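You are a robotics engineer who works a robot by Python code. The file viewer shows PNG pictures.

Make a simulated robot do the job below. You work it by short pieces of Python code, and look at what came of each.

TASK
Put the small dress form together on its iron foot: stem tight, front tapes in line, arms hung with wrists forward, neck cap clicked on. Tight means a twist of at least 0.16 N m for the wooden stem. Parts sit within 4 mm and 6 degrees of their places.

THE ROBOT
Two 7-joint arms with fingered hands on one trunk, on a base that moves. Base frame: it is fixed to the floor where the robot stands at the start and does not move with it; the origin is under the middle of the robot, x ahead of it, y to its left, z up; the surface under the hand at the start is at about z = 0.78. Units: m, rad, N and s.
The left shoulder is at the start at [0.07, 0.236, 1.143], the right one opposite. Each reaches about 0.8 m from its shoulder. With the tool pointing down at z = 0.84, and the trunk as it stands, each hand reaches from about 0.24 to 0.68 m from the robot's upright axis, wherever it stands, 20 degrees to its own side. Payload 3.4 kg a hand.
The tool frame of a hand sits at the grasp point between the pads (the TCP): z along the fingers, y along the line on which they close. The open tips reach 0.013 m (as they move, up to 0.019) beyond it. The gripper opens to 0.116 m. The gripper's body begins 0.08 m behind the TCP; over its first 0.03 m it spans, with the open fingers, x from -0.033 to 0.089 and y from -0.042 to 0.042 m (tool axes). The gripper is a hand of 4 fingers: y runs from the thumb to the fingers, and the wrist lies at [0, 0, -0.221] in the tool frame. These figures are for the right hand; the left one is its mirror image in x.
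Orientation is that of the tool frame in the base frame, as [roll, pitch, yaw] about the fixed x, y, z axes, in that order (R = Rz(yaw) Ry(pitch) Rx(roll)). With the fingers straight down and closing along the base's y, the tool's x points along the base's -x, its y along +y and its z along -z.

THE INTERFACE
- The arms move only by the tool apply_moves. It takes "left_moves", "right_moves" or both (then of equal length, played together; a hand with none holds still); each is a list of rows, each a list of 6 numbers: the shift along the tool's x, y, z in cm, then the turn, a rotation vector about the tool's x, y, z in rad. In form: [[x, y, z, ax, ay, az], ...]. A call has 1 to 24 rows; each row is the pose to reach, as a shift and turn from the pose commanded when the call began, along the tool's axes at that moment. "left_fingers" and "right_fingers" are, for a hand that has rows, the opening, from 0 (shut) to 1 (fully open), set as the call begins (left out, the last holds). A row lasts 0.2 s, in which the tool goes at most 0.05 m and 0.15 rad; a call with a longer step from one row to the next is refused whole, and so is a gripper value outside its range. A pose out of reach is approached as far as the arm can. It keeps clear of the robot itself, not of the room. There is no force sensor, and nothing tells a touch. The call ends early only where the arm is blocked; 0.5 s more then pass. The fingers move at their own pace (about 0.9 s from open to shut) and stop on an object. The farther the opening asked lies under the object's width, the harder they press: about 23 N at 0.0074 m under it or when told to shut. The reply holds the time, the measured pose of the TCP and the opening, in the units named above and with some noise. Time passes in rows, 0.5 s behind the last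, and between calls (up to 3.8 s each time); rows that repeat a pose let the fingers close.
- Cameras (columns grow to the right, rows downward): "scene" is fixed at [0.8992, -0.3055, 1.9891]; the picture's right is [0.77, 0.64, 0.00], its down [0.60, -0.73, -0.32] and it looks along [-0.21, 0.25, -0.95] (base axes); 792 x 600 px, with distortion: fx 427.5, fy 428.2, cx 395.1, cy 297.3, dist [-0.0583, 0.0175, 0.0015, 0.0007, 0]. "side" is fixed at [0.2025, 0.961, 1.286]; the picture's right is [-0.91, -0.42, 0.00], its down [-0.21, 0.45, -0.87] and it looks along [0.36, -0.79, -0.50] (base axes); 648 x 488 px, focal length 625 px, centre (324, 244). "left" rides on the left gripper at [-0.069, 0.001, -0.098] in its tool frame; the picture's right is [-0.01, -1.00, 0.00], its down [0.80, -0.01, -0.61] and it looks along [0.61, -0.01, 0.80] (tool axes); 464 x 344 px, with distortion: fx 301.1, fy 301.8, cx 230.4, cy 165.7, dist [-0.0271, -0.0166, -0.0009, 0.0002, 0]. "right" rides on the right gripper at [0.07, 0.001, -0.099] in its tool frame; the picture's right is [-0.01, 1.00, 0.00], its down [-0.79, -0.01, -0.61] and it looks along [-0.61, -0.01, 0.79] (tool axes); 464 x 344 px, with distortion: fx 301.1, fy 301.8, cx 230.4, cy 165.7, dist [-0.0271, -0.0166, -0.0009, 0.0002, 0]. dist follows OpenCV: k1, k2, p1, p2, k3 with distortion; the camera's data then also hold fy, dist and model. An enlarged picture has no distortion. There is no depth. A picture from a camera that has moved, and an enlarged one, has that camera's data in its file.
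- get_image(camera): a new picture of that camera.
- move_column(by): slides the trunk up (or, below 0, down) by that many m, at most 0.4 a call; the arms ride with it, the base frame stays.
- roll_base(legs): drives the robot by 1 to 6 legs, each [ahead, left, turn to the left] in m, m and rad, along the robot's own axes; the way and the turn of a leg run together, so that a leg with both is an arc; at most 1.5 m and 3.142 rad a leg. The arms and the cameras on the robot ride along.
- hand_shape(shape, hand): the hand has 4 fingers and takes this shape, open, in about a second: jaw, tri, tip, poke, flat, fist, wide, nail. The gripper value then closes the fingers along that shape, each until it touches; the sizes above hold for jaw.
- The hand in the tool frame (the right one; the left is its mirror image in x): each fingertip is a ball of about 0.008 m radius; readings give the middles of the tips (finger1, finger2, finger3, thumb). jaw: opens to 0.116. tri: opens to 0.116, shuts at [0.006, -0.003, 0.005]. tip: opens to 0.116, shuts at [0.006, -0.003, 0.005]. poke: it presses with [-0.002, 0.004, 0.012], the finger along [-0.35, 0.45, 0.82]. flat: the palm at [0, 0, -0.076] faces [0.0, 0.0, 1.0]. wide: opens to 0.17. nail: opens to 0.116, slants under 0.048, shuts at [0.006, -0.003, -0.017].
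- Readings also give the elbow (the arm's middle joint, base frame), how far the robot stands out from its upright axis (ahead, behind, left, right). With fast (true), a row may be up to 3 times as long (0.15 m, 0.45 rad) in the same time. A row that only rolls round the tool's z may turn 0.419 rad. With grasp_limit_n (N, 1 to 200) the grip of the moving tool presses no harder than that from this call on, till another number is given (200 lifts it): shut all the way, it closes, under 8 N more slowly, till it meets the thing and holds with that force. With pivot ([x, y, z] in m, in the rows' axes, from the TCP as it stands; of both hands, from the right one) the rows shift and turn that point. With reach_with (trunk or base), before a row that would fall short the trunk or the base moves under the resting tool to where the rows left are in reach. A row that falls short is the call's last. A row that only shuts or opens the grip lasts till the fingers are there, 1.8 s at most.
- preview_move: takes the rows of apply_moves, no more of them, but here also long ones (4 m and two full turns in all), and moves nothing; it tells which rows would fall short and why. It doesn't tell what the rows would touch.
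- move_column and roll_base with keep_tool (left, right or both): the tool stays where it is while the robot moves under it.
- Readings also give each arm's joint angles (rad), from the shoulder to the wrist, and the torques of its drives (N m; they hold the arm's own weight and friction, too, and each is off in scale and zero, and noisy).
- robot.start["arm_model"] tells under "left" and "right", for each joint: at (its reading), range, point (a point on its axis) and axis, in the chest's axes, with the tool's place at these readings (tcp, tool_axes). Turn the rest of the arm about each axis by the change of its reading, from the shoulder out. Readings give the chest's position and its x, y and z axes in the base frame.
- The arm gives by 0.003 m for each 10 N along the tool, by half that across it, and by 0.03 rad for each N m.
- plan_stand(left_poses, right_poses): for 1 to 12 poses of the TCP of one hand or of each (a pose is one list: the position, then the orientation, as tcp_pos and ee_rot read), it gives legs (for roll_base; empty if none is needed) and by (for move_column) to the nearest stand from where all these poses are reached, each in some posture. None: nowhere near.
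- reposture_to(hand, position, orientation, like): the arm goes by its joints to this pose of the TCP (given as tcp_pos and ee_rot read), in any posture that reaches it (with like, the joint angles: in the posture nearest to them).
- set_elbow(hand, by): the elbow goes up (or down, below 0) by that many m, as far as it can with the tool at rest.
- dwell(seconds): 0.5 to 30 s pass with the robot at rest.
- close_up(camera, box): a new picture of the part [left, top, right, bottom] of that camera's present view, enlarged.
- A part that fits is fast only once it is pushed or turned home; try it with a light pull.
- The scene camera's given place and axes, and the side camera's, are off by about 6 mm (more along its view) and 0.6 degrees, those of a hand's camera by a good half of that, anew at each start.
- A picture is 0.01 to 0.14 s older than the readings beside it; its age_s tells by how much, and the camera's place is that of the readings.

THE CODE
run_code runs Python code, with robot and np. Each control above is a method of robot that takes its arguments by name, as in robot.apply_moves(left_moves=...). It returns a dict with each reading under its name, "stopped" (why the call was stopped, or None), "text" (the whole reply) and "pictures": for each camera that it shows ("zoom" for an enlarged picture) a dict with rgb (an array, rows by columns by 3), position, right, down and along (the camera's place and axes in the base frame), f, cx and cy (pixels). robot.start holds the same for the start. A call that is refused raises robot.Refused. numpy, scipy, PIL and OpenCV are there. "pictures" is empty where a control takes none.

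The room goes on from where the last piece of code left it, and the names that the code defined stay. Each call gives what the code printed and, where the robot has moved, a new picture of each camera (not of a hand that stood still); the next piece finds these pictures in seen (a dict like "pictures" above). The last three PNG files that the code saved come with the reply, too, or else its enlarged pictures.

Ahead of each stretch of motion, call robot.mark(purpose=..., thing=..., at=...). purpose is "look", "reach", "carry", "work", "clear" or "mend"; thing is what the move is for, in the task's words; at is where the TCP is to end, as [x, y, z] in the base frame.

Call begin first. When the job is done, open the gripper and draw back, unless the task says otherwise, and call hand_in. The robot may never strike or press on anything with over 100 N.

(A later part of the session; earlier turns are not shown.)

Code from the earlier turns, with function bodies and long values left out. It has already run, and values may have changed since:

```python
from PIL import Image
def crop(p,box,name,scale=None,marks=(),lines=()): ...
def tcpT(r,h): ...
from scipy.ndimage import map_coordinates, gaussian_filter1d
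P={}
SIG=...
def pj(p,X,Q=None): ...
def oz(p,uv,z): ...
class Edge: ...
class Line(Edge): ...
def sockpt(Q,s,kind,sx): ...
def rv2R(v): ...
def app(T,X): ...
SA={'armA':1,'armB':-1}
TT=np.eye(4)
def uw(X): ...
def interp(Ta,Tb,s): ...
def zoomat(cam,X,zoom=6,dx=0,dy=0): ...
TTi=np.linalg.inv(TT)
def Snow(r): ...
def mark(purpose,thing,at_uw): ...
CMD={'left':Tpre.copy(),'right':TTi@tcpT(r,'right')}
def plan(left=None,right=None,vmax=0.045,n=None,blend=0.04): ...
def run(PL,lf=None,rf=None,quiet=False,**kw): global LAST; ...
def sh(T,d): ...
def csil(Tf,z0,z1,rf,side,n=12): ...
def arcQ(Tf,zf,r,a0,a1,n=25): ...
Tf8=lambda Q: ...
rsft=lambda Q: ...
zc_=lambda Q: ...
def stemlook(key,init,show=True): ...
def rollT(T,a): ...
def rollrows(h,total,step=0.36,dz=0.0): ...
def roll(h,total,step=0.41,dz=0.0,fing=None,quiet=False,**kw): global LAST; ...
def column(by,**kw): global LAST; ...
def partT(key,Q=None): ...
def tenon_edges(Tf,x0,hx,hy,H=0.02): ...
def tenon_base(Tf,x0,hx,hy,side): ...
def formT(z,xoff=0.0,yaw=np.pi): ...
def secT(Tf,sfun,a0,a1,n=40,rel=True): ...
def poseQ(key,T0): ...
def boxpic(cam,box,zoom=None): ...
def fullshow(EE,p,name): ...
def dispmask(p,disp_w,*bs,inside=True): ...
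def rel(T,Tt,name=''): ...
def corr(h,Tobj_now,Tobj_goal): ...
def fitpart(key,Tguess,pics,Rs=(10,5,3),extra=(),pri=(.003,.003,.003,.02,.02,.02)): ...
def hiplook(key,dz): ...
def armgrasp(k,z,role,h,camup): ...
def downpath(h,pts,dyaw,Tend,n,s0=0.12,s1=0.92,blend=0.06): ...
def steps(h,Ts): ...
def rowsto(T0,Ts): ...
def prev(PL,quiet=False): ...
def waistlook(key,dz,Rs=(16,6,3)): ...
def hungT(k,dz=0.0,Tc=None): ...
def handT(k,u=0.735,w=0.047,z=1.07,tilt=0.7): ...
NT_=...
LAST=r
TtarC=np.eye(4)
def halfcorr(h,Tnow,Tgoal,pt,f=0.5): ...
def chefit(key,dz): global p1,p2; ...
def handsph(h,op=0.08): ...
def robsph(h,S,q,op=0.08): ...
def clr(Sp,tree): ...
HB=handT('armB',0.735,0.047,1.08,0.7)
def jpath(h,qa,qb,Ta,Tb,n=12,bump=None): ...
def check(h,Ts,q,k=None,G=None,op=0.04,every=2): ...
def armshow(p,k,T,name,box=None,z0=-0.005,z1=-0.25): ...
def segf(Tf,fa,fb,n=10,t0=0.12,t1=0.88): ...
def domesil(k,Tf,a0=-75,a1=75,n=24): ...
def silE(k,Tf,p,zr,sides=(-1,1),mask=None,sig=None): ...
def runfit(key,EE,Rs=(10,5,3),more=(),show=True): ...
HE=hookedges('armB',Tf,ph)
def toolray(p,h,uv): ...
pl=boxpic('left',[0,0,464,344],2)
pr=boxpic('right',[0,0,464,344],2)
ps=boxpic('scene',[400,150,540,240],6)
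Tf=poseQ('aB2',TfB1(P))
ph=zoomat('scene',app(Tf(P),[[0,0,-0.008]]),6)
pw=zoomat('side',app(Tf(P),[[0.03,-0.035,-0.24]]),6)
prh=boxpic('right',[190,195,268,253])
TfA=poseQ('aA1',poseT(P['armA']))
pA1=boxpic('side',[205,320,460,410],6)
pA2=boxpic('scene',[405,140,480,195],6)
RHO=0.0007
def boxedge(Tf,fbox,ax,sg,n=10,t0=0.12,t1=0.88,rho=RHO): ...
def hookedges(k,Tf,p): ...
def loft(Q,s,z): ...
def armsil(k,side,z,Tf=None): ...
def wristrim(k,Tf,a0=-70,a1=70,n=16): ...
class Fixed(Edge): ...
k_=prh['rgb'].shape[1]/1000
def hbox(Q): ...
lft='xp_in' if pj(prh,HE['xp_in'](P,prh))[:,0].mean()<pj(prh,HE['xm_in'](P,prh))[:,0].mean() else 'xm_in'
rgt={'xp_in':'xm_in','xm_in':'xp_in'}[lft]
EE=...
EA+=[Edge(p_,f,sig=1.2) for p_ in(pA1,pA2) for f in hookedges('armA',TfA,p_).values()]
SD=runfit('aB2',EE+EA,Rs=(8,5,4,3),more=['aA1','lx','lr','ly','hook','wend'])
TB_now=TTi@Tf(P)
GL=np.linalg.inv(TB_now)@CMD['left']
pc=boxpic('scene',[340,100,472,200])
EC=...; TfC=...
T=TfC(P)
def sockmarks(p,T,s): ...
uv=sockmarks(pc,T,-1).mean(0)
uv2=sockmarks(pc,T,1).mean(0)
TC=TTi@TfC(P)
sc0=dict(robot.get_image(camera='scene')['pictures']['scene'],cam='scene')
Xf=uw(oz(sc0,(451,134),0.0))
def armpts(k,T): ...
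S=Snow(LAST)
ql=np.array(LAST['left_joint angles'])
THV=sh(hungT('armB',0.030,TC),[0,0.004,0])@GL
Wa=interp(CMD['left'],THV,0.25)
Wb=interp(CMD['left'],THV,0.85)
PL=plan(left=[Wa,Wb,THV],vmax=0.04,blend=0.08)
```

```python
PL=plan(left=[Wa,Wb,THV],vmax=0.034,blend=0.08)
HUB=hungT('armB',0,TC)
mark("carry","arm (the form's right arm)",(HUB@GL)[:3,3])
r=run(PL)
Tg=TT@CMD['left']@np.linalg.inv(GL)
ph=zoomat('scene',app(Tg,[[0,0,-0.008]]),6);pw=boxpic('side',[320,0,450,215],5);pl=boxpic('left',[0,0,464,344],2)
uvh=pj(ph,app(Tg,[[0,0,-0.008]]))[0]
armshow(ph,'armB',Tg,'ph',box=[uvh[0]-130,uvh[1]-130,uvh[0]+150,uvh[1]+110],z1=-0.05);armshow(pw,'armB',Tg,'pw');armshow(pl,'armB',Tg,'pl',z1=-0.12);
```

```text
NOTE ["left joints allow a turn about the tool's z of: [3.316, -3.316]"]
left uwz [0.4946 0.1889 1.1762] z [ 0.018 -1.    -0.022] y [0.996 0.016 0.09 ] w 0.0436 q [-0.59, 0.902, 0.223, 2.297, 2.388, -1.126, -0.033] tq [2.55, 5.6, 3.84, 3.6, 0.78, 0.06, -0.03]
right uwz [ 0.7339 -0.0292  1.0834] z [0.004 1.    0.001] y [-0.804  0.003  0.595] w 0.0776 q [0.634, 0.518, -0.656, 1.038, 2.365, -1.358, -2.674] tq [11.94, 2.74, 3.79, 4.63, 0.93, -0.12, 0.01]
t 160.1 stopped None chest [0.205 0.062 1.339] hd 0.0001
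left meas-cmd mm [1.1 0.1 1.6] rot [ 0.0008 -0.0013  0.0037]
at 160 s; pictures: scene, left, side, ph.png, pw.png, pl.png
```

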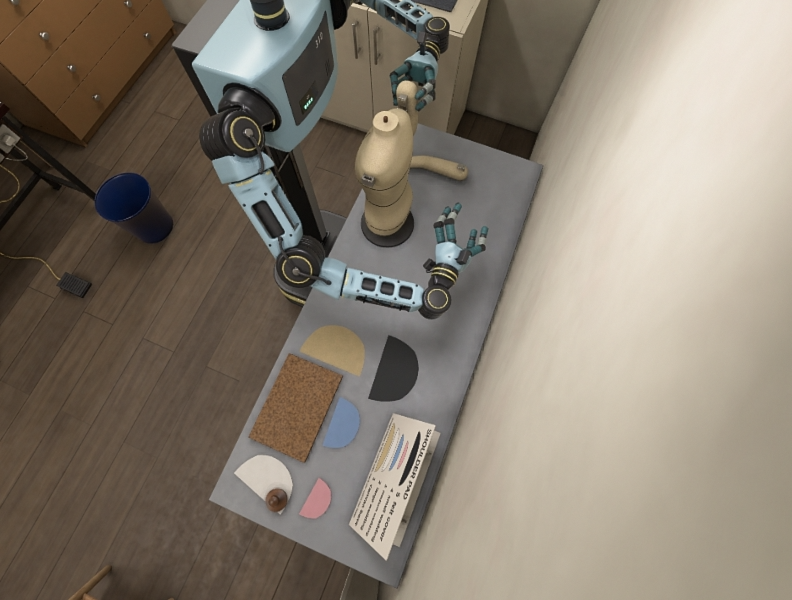

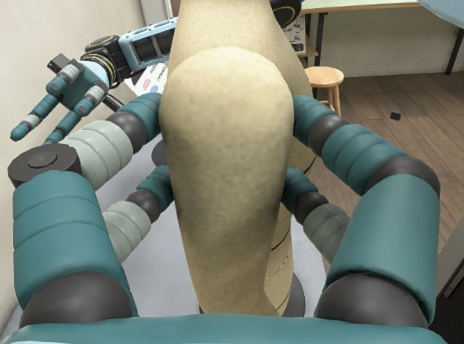

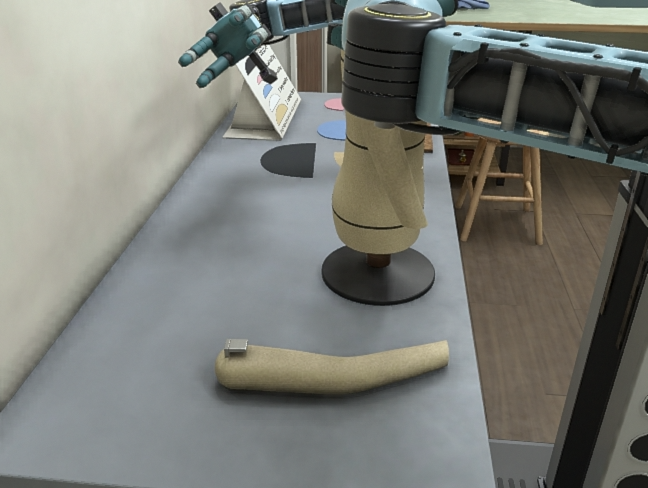

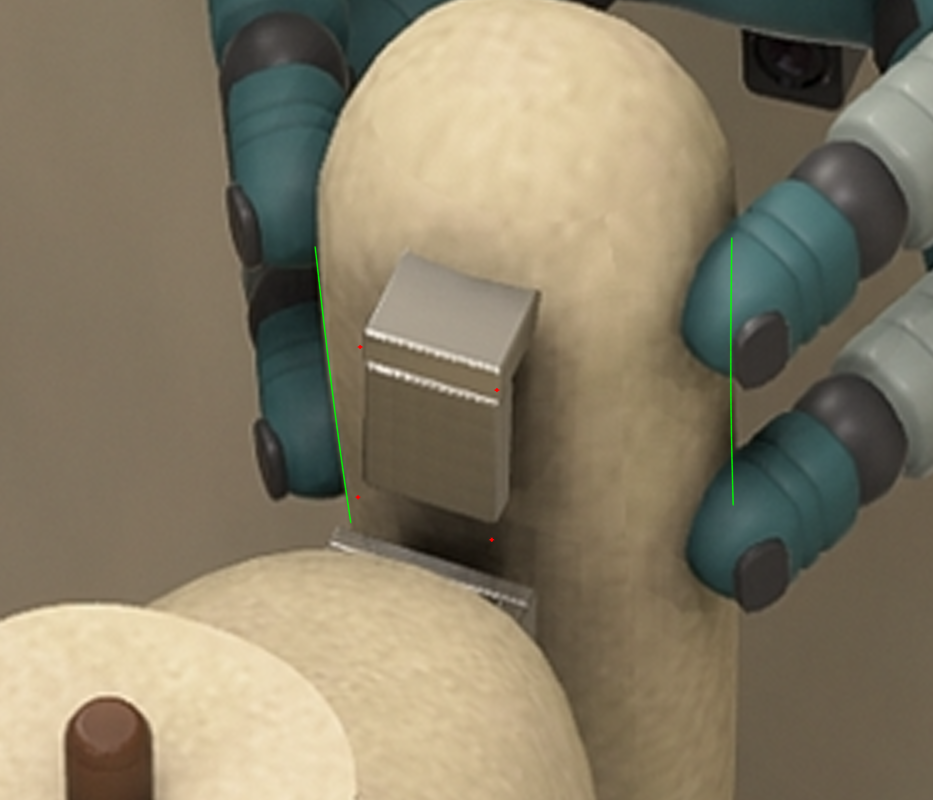

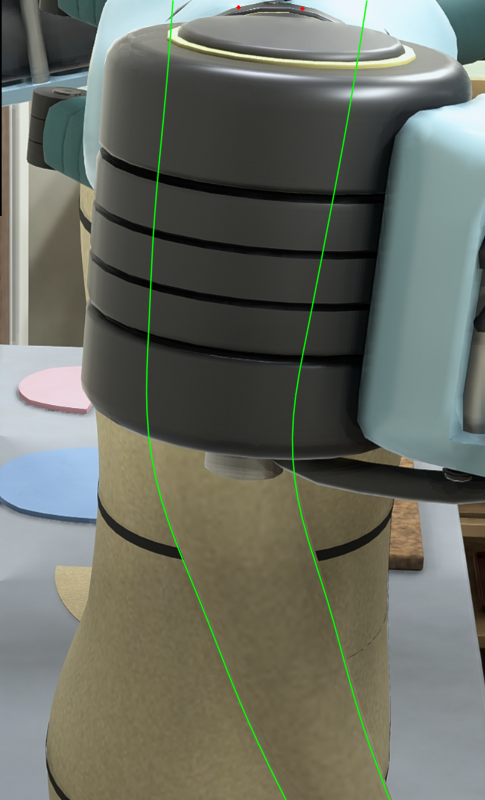

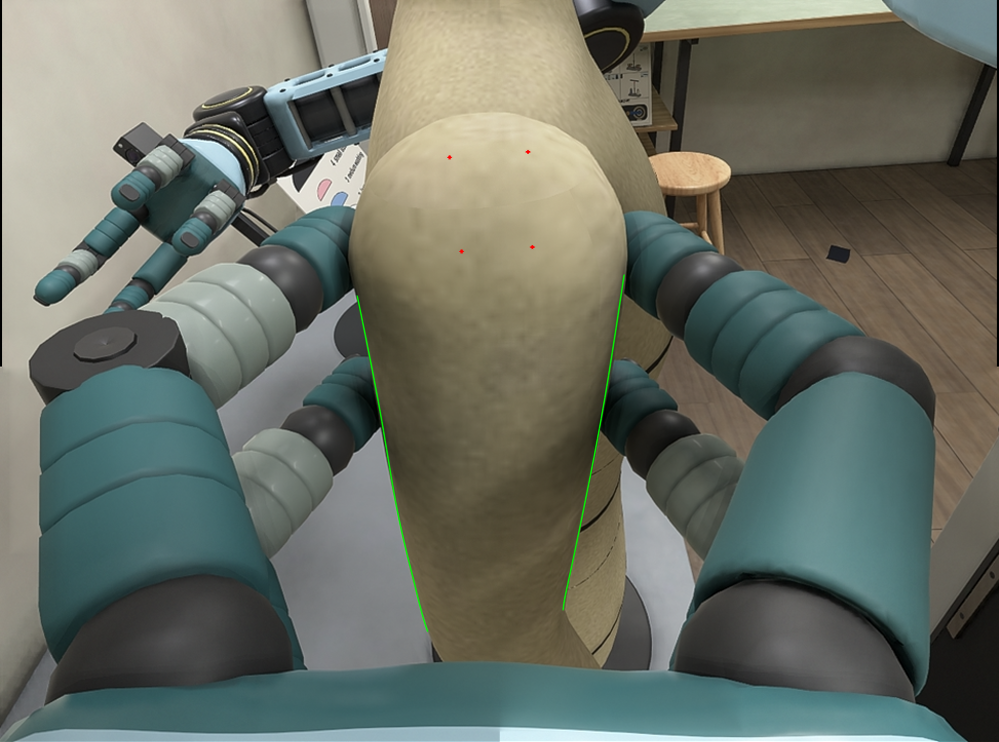

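```python
def armBfit(key,T0,Rs=(12,7,4,3),pri=(.002,.002,.002,.01,.01,.01),hk=None):
    global ph,pw,ps2,pl,EE,Tf
    ph=zoomat('scene',app(T0,[[0,0,-0.02]]),6);pw=zoomat('side',app(T0,[[0.02,-0.035,-0.22]]),5)
    Tf=poseQ(key,T0);SIG[key]=list(pri)
    HE=hookedges('armB',Tf,ph)
    EE=[Edge(ph,f,sig=0.7) for n_,f in HE.items() if hk is None or n_ in hk]
    sd_=[s_ for s_ in(-1,1) if pj(ph,armsil('armB',s_,np.array([-0.08]),Tf)(P,ph))[0,0]>pj(ph,armsil('armB',-s_,np.array([-0.08]),Tf)(P,ph))[0,0]]
    EE+=silE('armB',Tf,ph,[(-0.07,-0.16)],sides=sd_,sig=1.0)
    EE+=silE('armB',Tf,pw,[(-0.16,-0.25)],sig=2.0)+[Edge(pw,wristrim('armB',Tf),sig=1.2)]
    for e in EE: e.k={'minc':1.2}
    runfit(key,EE,Rs=Rs)
    d,a_=rel(Tf(P),HUB);Tn=TTi@Tf(P);tip=np.array([0,0,-P['hook'][2]])
    print('blade tip from slot middle, mm',np.round(1000*(app(Tn,tip)-HUB[:3,3]),2))
    uvh=pj(ph,app(Tf(P),[[0,0,-0.02]]))[0]
    Es=[e for e in EE if e.p is ph]
    crop(ph,[uvh[0]-90,uvh[1]-110,uvh[0]+130,uvh[1]+110],'ph',marks=[e.m[e.ok] for e in Es if e.ok.any()]+[(sockmarks(ph,TT@TC,-1),(0,0,255))],lines=[pj(ph,e.fn(P,ph)) for e in Es])
    fullshow(EE,pw,'pw');return Tn
T0=Tg.copy();T0[:3,3]+=TT[:3,:3]@[0.0003,0.001,0.0015]
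Tn=armBfit('aB3',T0)
```

```text
rms 0.67 n 128
sd [0.0002 0.0002 0.0002 0.0042 0.0015 0.0063] [(9, 0.6), (10, 0.4), (10, 0.2), (4, 0.6), (10, 0.4), (22, 0.5), (21, 1.3), (20, 1.5), (16, 1.1)]
 offset mm [ 0.02  4.17 31.84] rot [ 0.0102  0.0011 -0.0008]
blade tip from slot middle, mm [ 0.03  4.37 12.46]
at 160 s; pictures: ph.png, pw.png
```

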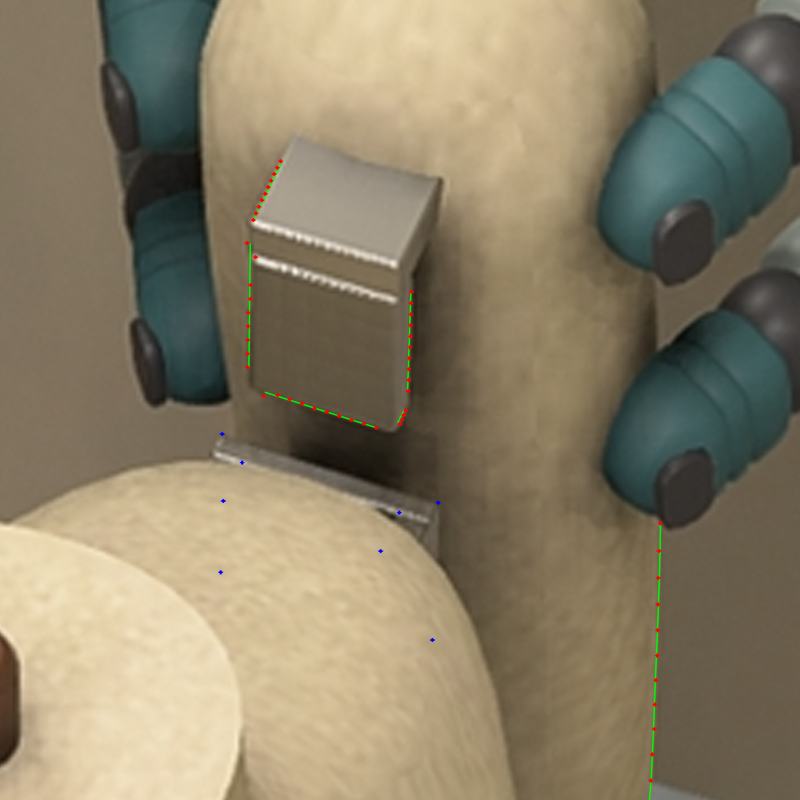

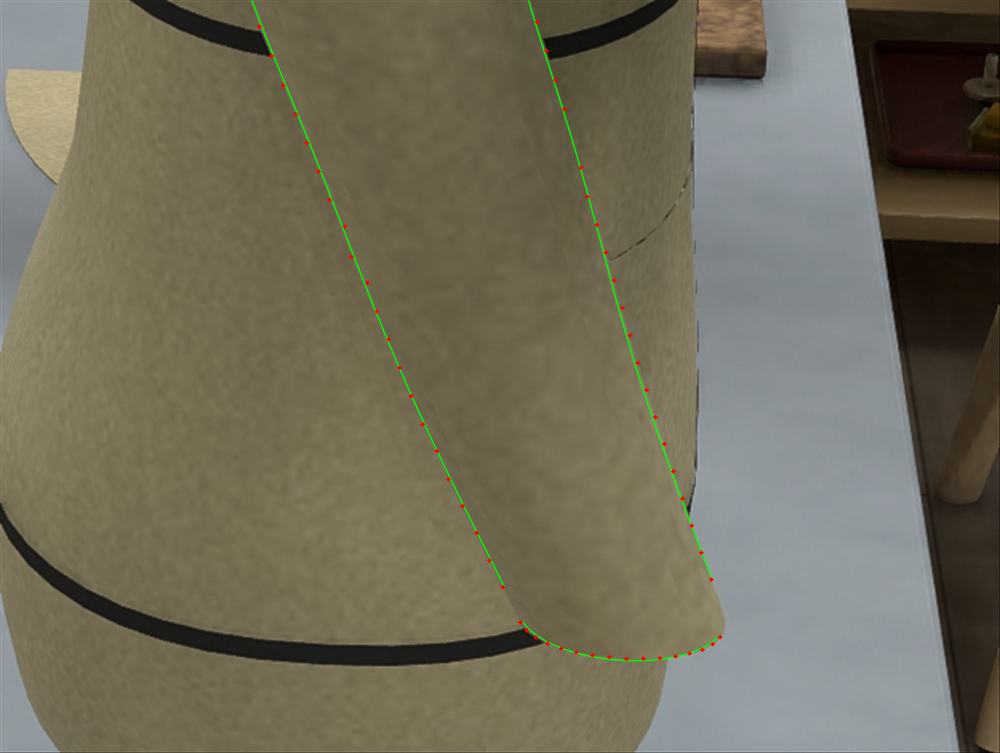

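```python
TIP=np.array([0,0,-P['hook'][2]])
def tipgoal(H,d): return sh(H,np.array(d)-H[:3,:3]@TIP)
Tc=halfcorr('left',Tn,tipgoal(HUB,[0,-0.0002,0.0025]),TIP,0.6)
Tpred=Tc@np.linalg.inv(CMD['left'])@Tn
Tm=interp(CMD['left'],Tc,0.8);Tm[2,3]=CMD['left'][2,3]*0.5+Tc[2,3]*0.5
r=run({'left':[Tm,Tc]})
Tn=armBfit('aB4',TT@Tpred,Rs=(7,4,3),pri=(.001,.001,.001,.004,.004,.005),hk=['xp_top','xp_in','xm_out','in_bot'])
```

```text
NOTE ["left joints allow a turn about the tool's z of: [3.316, -3.491]"]
left uwz [0.4931 0.1847 1.1658] z [ 0.016 -1.    -0.022] y [0.996 0.014 0.09 ] w 0.0436 q [-0.583, 0.894, 0.183, 2.286, 2.367, -1.119, -0.054] tq [2.38, 4.52, 3.68, 3.79, 0.76, -0.03, -0.06]
right uwz [ 0.7338 -0.0291  1.0834] z [0.004 1.    0.001] y [-0.804  0.003  0.595] w 0.0776 q [0.634, 0.518, -0.656, 1.038, 2.365, -1.358, -2.672] tq [11.79, 2.73, 3.79, 4.58, 0.92, -0.12, -0.01]
t 161.0 stopped None chest [0.205 0.062 1.339] hd 0.0001
left meas-cmd mm [-0.4  0.5  1.4] rot [ 0.0063 -0.0009  0.0012]
rms 0.97 n 125
sd [0.0001 0.0002 0.0002 0.0033 0.0013 0.0045] [(10, 0.7), (10, 1.0), (10, 0.4), (10, 0.7), (22, 1.2), (21, 1.3), (20, 1.3), (16, 1.2)]
 offset mm [-1.54  1.49 23.35] rot [ 0.0005  0.0002 -0.0028]
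blade tip from slot middle, mm [-1.51  1.5   3.97]
at 161 s; pictures: scene, left, side, ph.png, pw.png
```

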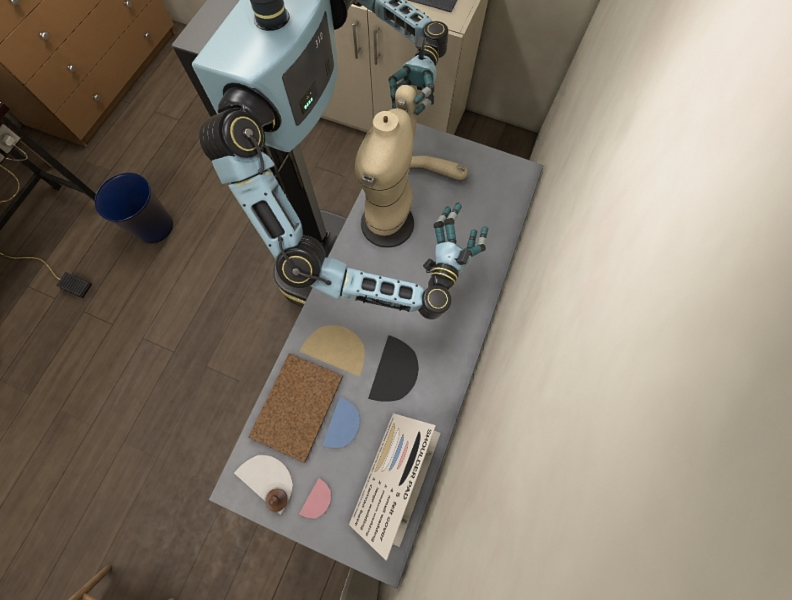

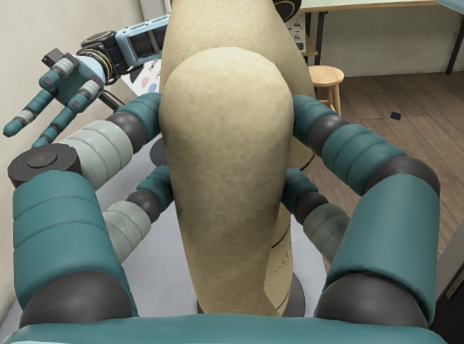

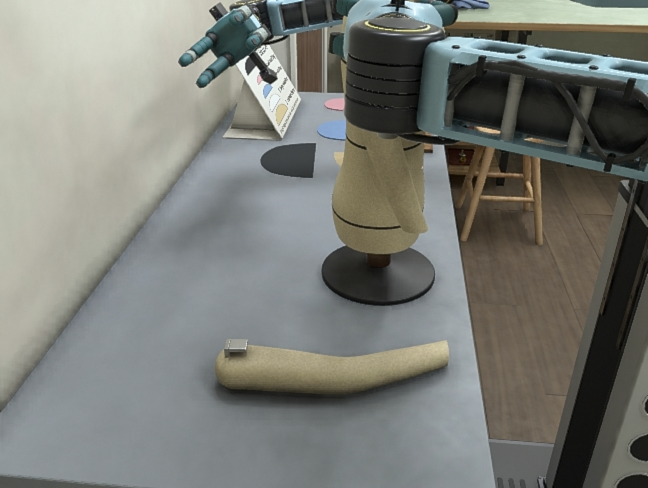

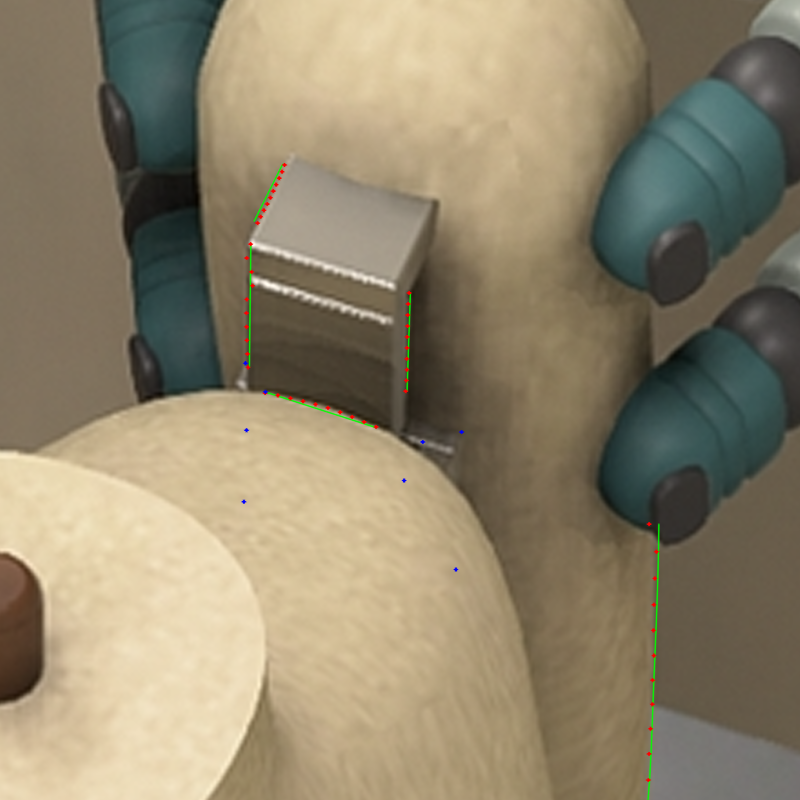

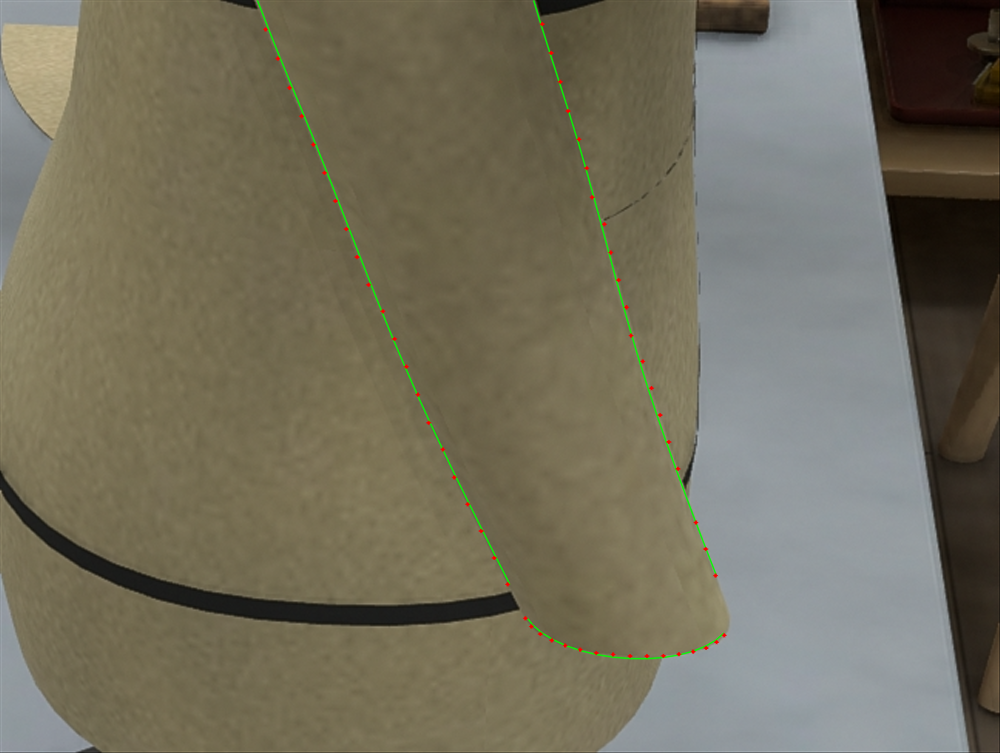

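```python
class Bright(Edge):
    def meas(s,R):
        p=s.p;uv=pj(p,s.fn(P,p));t=np.gradient(uv,axis=0);t/=np.linalg.norm(t,axis=1,keepdims=True);s.n=np.stack([t[:,1],-t[:,0]],1)
        g0=p['rgb'].astype(np.float32).sum(2);ss=np.arange(-R-2,R+2.01,.25);g=0
        for d in np.arange(-2,2.1,1):
            q=uv[:,None,:]+ss[None,:,None]*s.n[:,None,:]+d*t[:,None,:];g=g+map_coordinates(g0,[q[...,1],q[...,0]],order=1,mode='nearest')/5
        G=-gaussian_filter1d(g,3.5,axis=1,order=2);G[:,:8]=0;G[:,-8:]=0;i=G.argmax(1)
        s.m=uv+ss[i][:,None]*s.n;s.ok=G.max(1)>0.5
        if s.mask is not None: s.ok&=s.mask(uv)
def topline(k,Tf,which,n=10):
    def f(Q,p):
        hw,ht,L,hb=Q['hook'];c_=RHO*(1-0.707)
        return app(Tf(Q),np.stack([np.linspace(-.75,.75,n)*hw,np.full(n,-SA[k]*(ht-c_)),np.full(n,(hb if which==0 else 0)-c_)],1))
    return f
# check on the last-but-one picture, by its crop coordinates
Tq=T0.copy();q_=P['aB3'];Tq[:3,:3]=rv2R(q_[3:])@T0[:3,:3];Tq[:3,3]+=q_[:3]
for w_ in(0,1):
    uv=(pj(ph,topline('armB',lambda Q:Tq,w_)(P,ph))-pj(ph,app(Tq,[[0,0,-0.02]]))[0]+[90,110])*800/220;print(np.round(uv[[0,-1]],1))
print('seen: (253,224)-(397,265) and (255,260)-(397,300)')
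def armBfit(key,T0,Rs=(4,3,3),pri=(.002,.002,.002,.004,.004,.005),hk=('xp_top','xp_in','xm_out'),lines=(0,1),tmax=1.0):
    global ph,pw,EE,Tf
    ph=zoomat('scene',app(T0,[[0,0,-0.02]]),6);pw=zoomat('side',app(T0,[[0.02,-0.035,-0.22]]),5)
    Tf=poseQ(key,T0);SIG[key]=list(pri)
    HE=hookedges('armB',Tf,ph);ylim=pj(ph,app(TT@HUB,[[0,0,0.004]]))[0,1]
    EE=[Edge(ph,f,sig=0.7,mask=lambda uv:uv[:,1]<ylim-6) for n_,f in HE.items() if n_ in hk]+[Bright(ph,topline('armB',Tf,w_),sig=0.5) for w_ in lines]
    sd_=[s_ for s_ in(-1,1) if pj(ph,armsil('armB',s_,np.array([-0.08]),Tf)(P,ph))[0,0]>pj(ph,armsil('armB',-s_,np.array([-0.08]),Tf)(P,ph))[0,0]]
    EE+=silE('armB',Tf,ph,[(-0.075,-0.16)],sides=sd_,sig=1.0)
    EE+=silE('armB',Tf,pw,[(-0.16,-0.25)],sig=2.0)+[Edge(pw,wristrim('armB',Tf),sig=1.2)]
    for e in EE: e.k={'minc':1.2}
    runfit(key,EE,Rs=Rs)
    d,a_=rel(Tf(P),HUB);Tn=TTi@Tf(P)
    print('blade tip from slot middle, mm',np.round(1000*(app(Tn,TIP)-HUB[:3,3]),2))
    uvh=pj(ph,app(TT@HUB,[[0,0,0.0]]))[0]
    Es=[e for e in EE if e.p is ph]
    crop(ph,[uvh[0]-90,uvh[1]-110,uvh[0]+130,uvh[1]+110],'ph',marks=[e.m[e.ok] for e in Es if e.ok.any()]+[(sockmarks(ph,TT@TC,-1),(0,0,255))],lines=[pj(ph,e.fn(P,ph)) for e in Es])
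    fullshow(EE,pw,'pw');return Tn
Tn=armBfit('aB4',TT@sh(Tpred,[-0.0015,0,0]),Rs=(4,3,3))
```

```text
[[379.8 267.1]
 [267.4 231.6]]
[[378.8 299.9]
 [267.  264.4]]
seen: (253,224)-(397,265) and (255,260)-(397,300)
rms 0.71 n 133
rms 0.7 n 133
sd [0.0001 0.0001 0.0002 0.0026 0.0011 0.0041] [(10, 0.7), (10, 0.1), (8, 0.1), (10, 0.5), (10, 0.5), (21, 0.4), (21, 1.2), (21, 1.5), (16, 1.0)]
 offset mm [-1.22 -0.12 22.78] rot [ 0.0048  0.0013 -0.0012]
blade tip from slot middle, mm [-1.21 -0.02  3.4 ]
at 161 s; pictures: ph.png, pw.png
```

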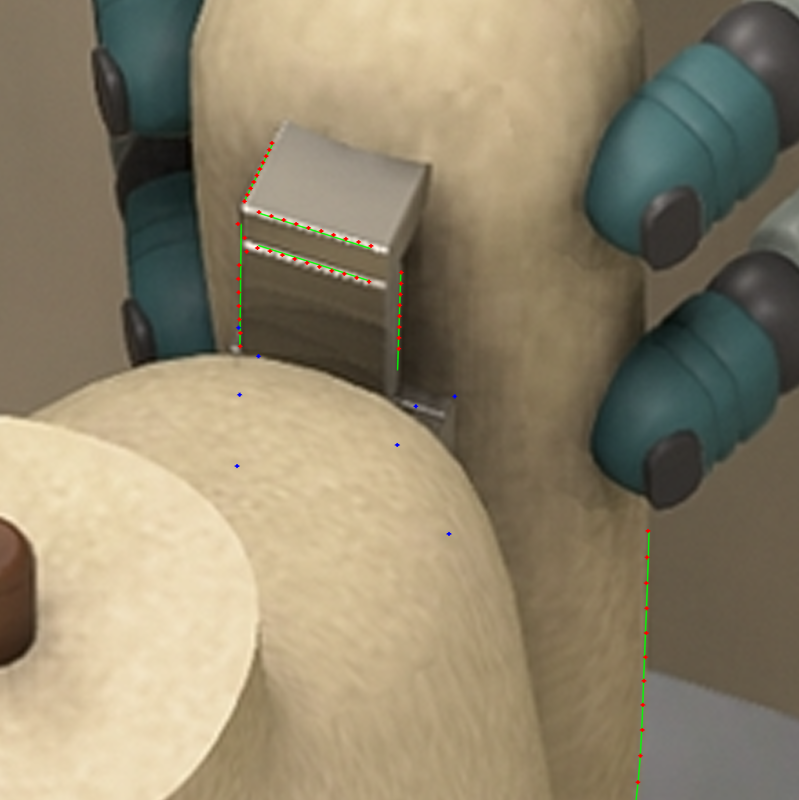

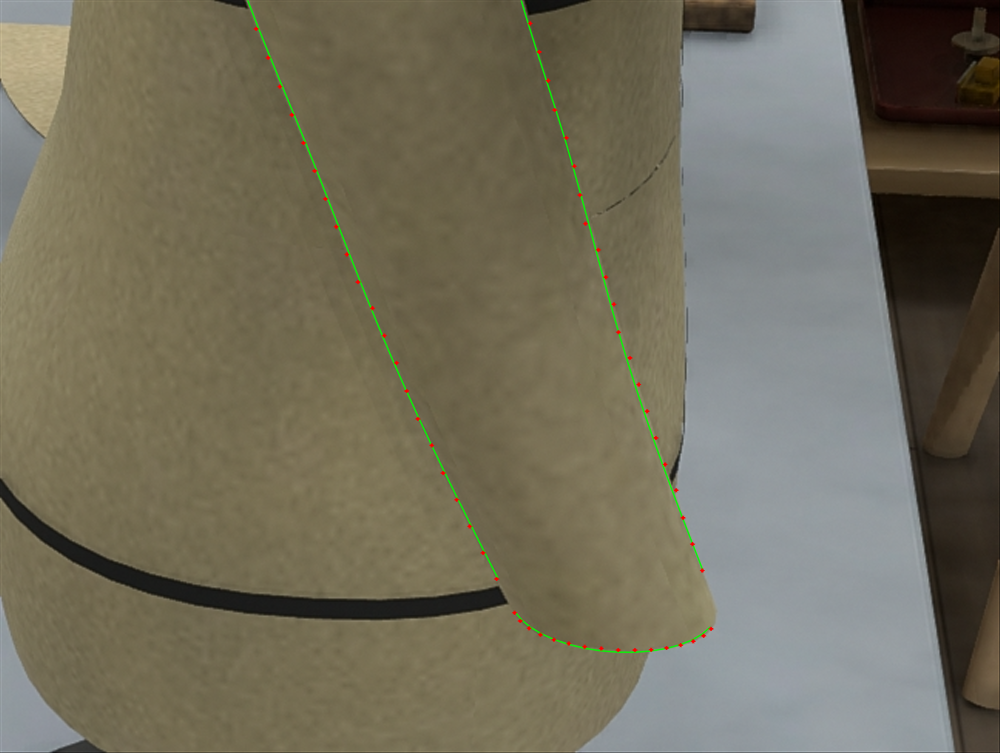

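```python
Tc=sh(CMD['left'],[0.0012,0.0001,-0.0018]);Tpred=sh(Tn,[0.0012,0.0001,-0.0018])
r=run({'left':[Tc]})
Tn=armBfit('aB5',TT@Tpred,Rs=(4,3,3))
```

```text
NOTE ["left joints allow a turn about the tool's z of: [3.316, -3.491]"]
left uwz [0.4933 0.1847 1.1639] z [ 0.016 -1.    -0.014] y [0.996 0.015 0.092] w 0.0436 q [-0.571, 0.887, 0.171, 2.269, 2.372, -1.127, -0.068] tq [2.51, 4.67, 3.67, 3.75, 0.83, -0.04, -0.07]
right uwz [ 0.7338 -0.0291  1.0835] z [0.004 1.    0.001] y [-0.804  0.003  0.595] w 0.0776 q [0.634, 0.518, -0.656, 1.038, 2.365, -1.358, -2.672] tq [11.7, 3.02, 3.72, 4.74, 0.92, -0.12, 0.01]
t 161.7 stopped None chest [0.205 0.061 1.339] hd 0.0001
left meas-cmd mm [-1.4  0.5  1.3] rot [-0.0014 -0.0025  0.0018]
rms 0.77 n 103
rms 0.74 n 117
sd [0.0001 0.0001 0.0002 0.003  0.0012 0.0042] [(9, 0.8), (10, 0.2), (7, 0.1), (10, 0.5), (10, 0.5), (20, 0.7), (12, 1.5), (21, 1.3), (12, 0.7)]
 offset mm [ 0.29  1.19 20.01] rot [ 0.0016  0.0009 -0.0021]
blade tip from slot middle, mm [0.3  1.23 0.63]
at 162 s; pictures: scene, left, side, ph.png, pw.png
```

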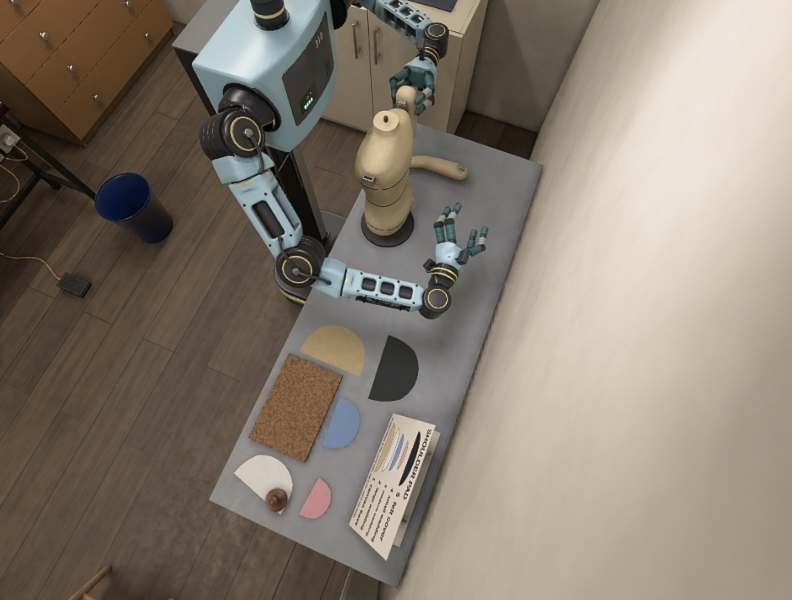

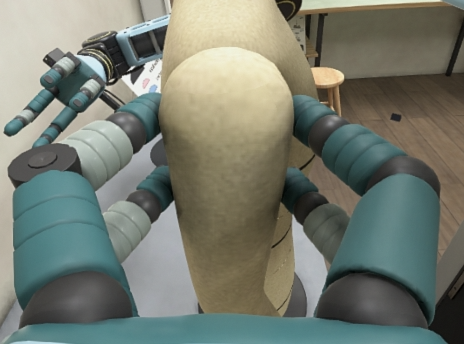

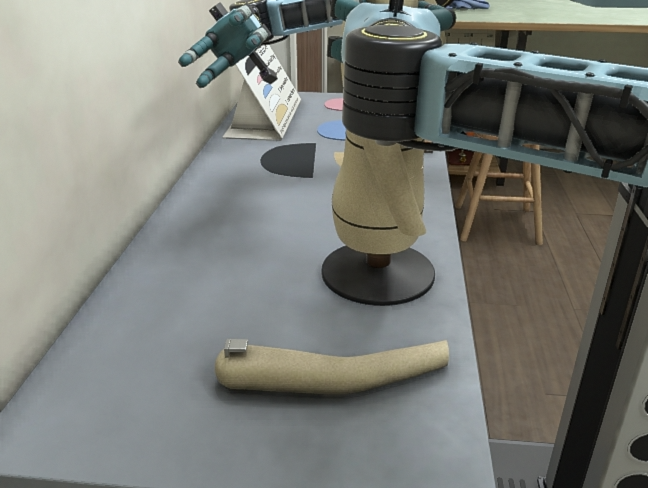

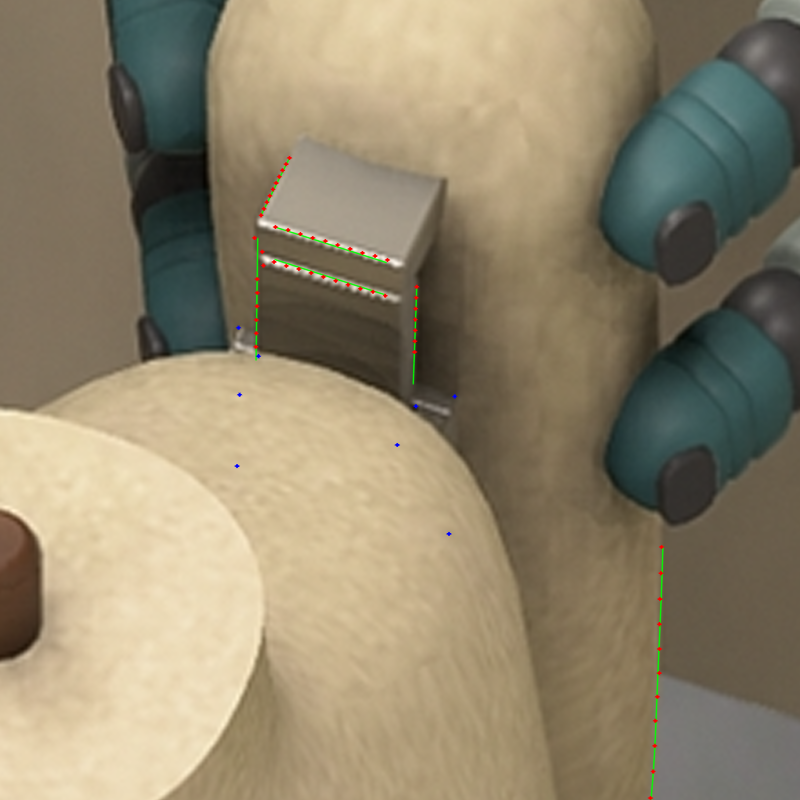

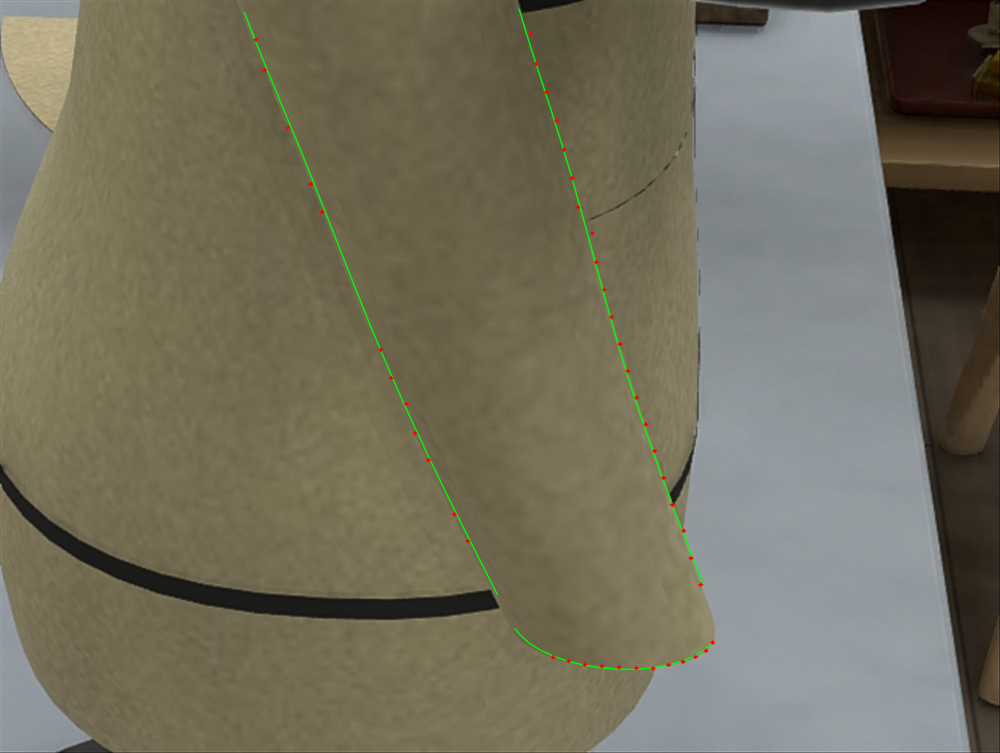

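```python
def chestnow(key,m=None):
    global pc
    pc=boxpic('scene',[340,90,472,190])
    TfC,EC=fitpart(key,TC,[(pc,[(Edge,NT_,-180,180,m),(Line,P['cheR'],-70,75,None)])],Rs=(5,3),pri=(.001,.001,.0003,.003,.003,.003))
    rel(TfC(P),TC,'chest');print('neck px shift',np.round(pj(pc,TfC(P)[:3,3])-pj(pc,(TT@TC)[:3,3]),2),'sockets',[np.round((sockmarks(pc,TfC(P),s_)-sockmarks(pc,TT@TC,s_)).mean(0),2) for s_ in(-1,1)]);return TTi@TfC(P),EC
Tcn,EC=chestnow('cheG')
uv=sockmarks(pc,TT@TC,-1).mean(0);uv2=sockmarks(pc,TT@TC,1).mean(0)
crop(pc,[uv[0]-60,uv[1]-70,uv[0]+60,uv[1]+45],'p2',marks=[sockmarks(pc,TT@TC,-1)]);crop(pc,[uv2[0]-60,uv2[1]-55,uv2[0]+60,uv2[1]+55],'p3',marks=[sockmarks(pc,TT@TC,1)]);
```

```text
rms 0.13 n 122
sd [0.0002 0.0002 0.0003 0.0018 0.0015 0.0029] [(90, 0.12), (26, 0.13)]
chest offset mm [0.21 0.96 0.05] rot [-0.0012  0.0001 -0.    ]
neck px shift [[ 1.5  -1.87]] sockets [array([ 1.22, -1.25]), array([ 1.33, -1.88])]
at 162 s; pictures: p2.png, p3.png
```

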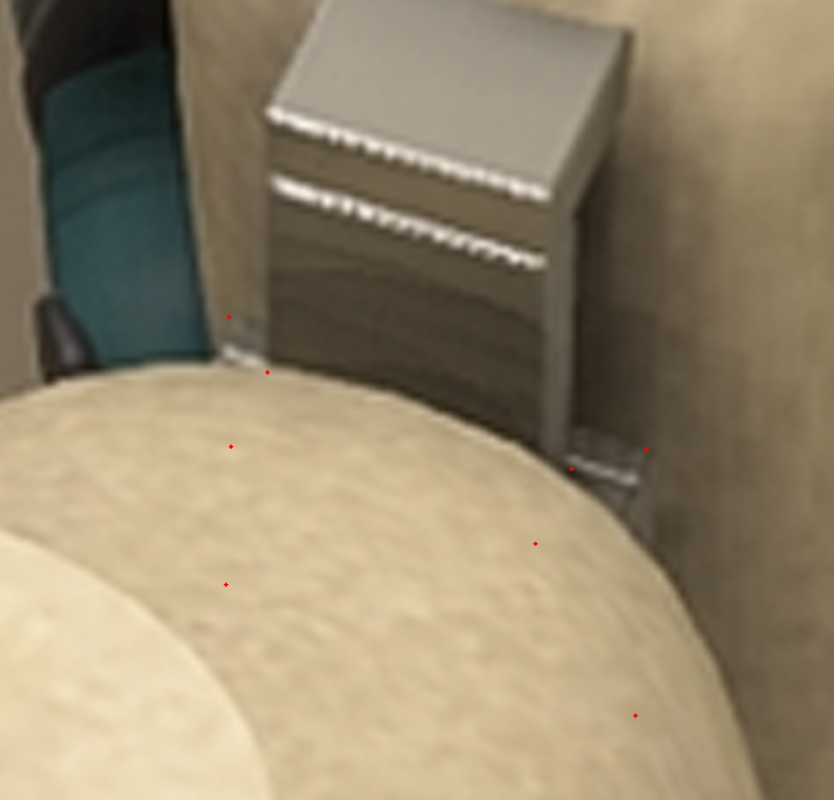

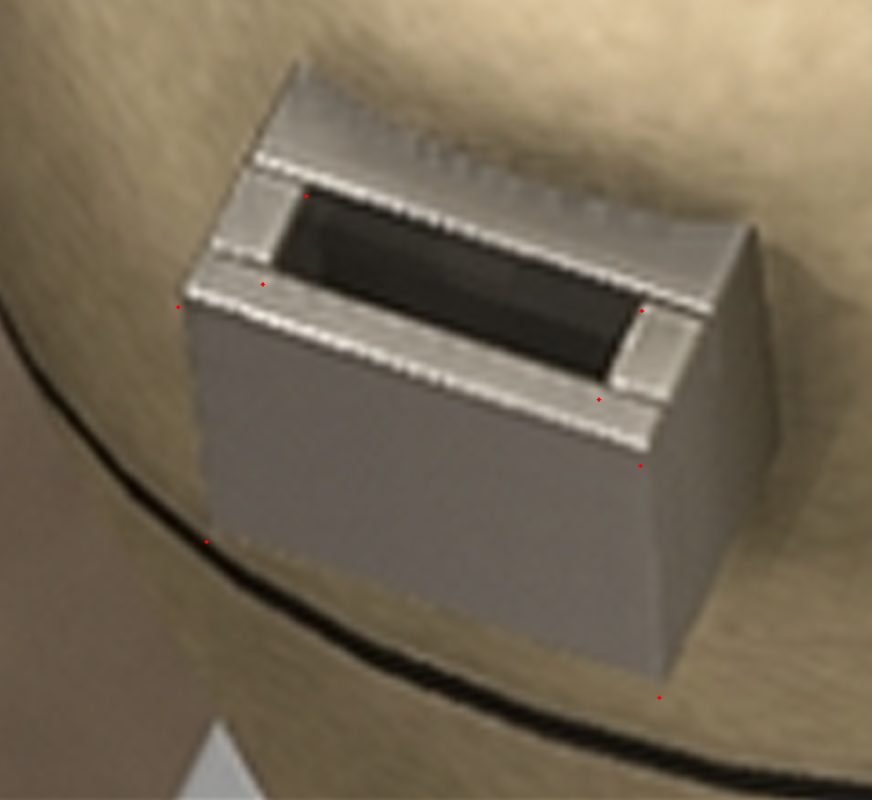

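```python
T0_=CMD['left']
r=run({'left':[sh(T0_,[0,-0.0004,0.0012]),sh(T0_,[0,-0.0014,0.0012])]})
Tcn,EC=chestnow('cheG')
Tpred=sh(Tn,[-0.0003,-0.0006,0.0003])
Tn=armBfit('aB6',TT@Tpred,Rs=(4,3,3))
```

```text
NOTE ["left joints allow a turn about the tool's z of: [3.316, -3.491]"]
left uwz [0.4935 0.1837 1.1642] z [ 0.018 -1.    -0.014] y [0.996 0.017 0.092] w 0.0436 q [-0.569, 0.888, 0.168, 2.274, 2.368, -1.121, -0.061] tq [1.68, 4.46, 4.15, 4.27, 0.8, 0.03, 0.0]
right uwz [ 0.7339 -0.0291  1.0834] z [0.004 1.    0.001] y [-0.804  0.003  0.595] w 0.0776 q [0.634, 0.518, -0.656, 1.038, 2.365, -1.358, -2.674] tq [11.49, 3.06, 3.83, 4.93, 0.92, -0.1, 0.02]
t 162.4 stopped None chest [0.205 0.061 1.339] hd 0.0001
left meas-cmd mm [-1.2  0.9  0.4] rot [-0.0014 -0.0025  0.0038]
rms 0.07 n 121
sd [0.0002 0.0002 0.0003 0.0018 0.0015 0.0029] [(90, 0.1), (25, 0.13)]
chest offset mm [ 0.01  0.03 -0.02] rot [ 0.0003 -0.0003 -0.    ]
neck px shift [[ 0.05 -0.01]] sockets [array([ 0.13, -0.1 ]), array([0.13, 0.  ])]
rms 0.78 n 117
rms 0.77 n 121
sd [0.0001 0.0002 0.0002 0.0031 0.0012 0.0042] [(9, 0.7), (10, 0.3), (6, 0.1), (10, 0.4), (10, 0.5), (21, 0.8), (21, 1.1), (20, 1.8), (8, 1.1)]
 offset mm [ 0.77  0.42 20.72] rot [-0.0032  0.0002 -0.0036]
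blade tip from slot middle, mm [0.79 0.37 1.35]
at 162 s; pictures: scene, side, ph.png, pw.png
```

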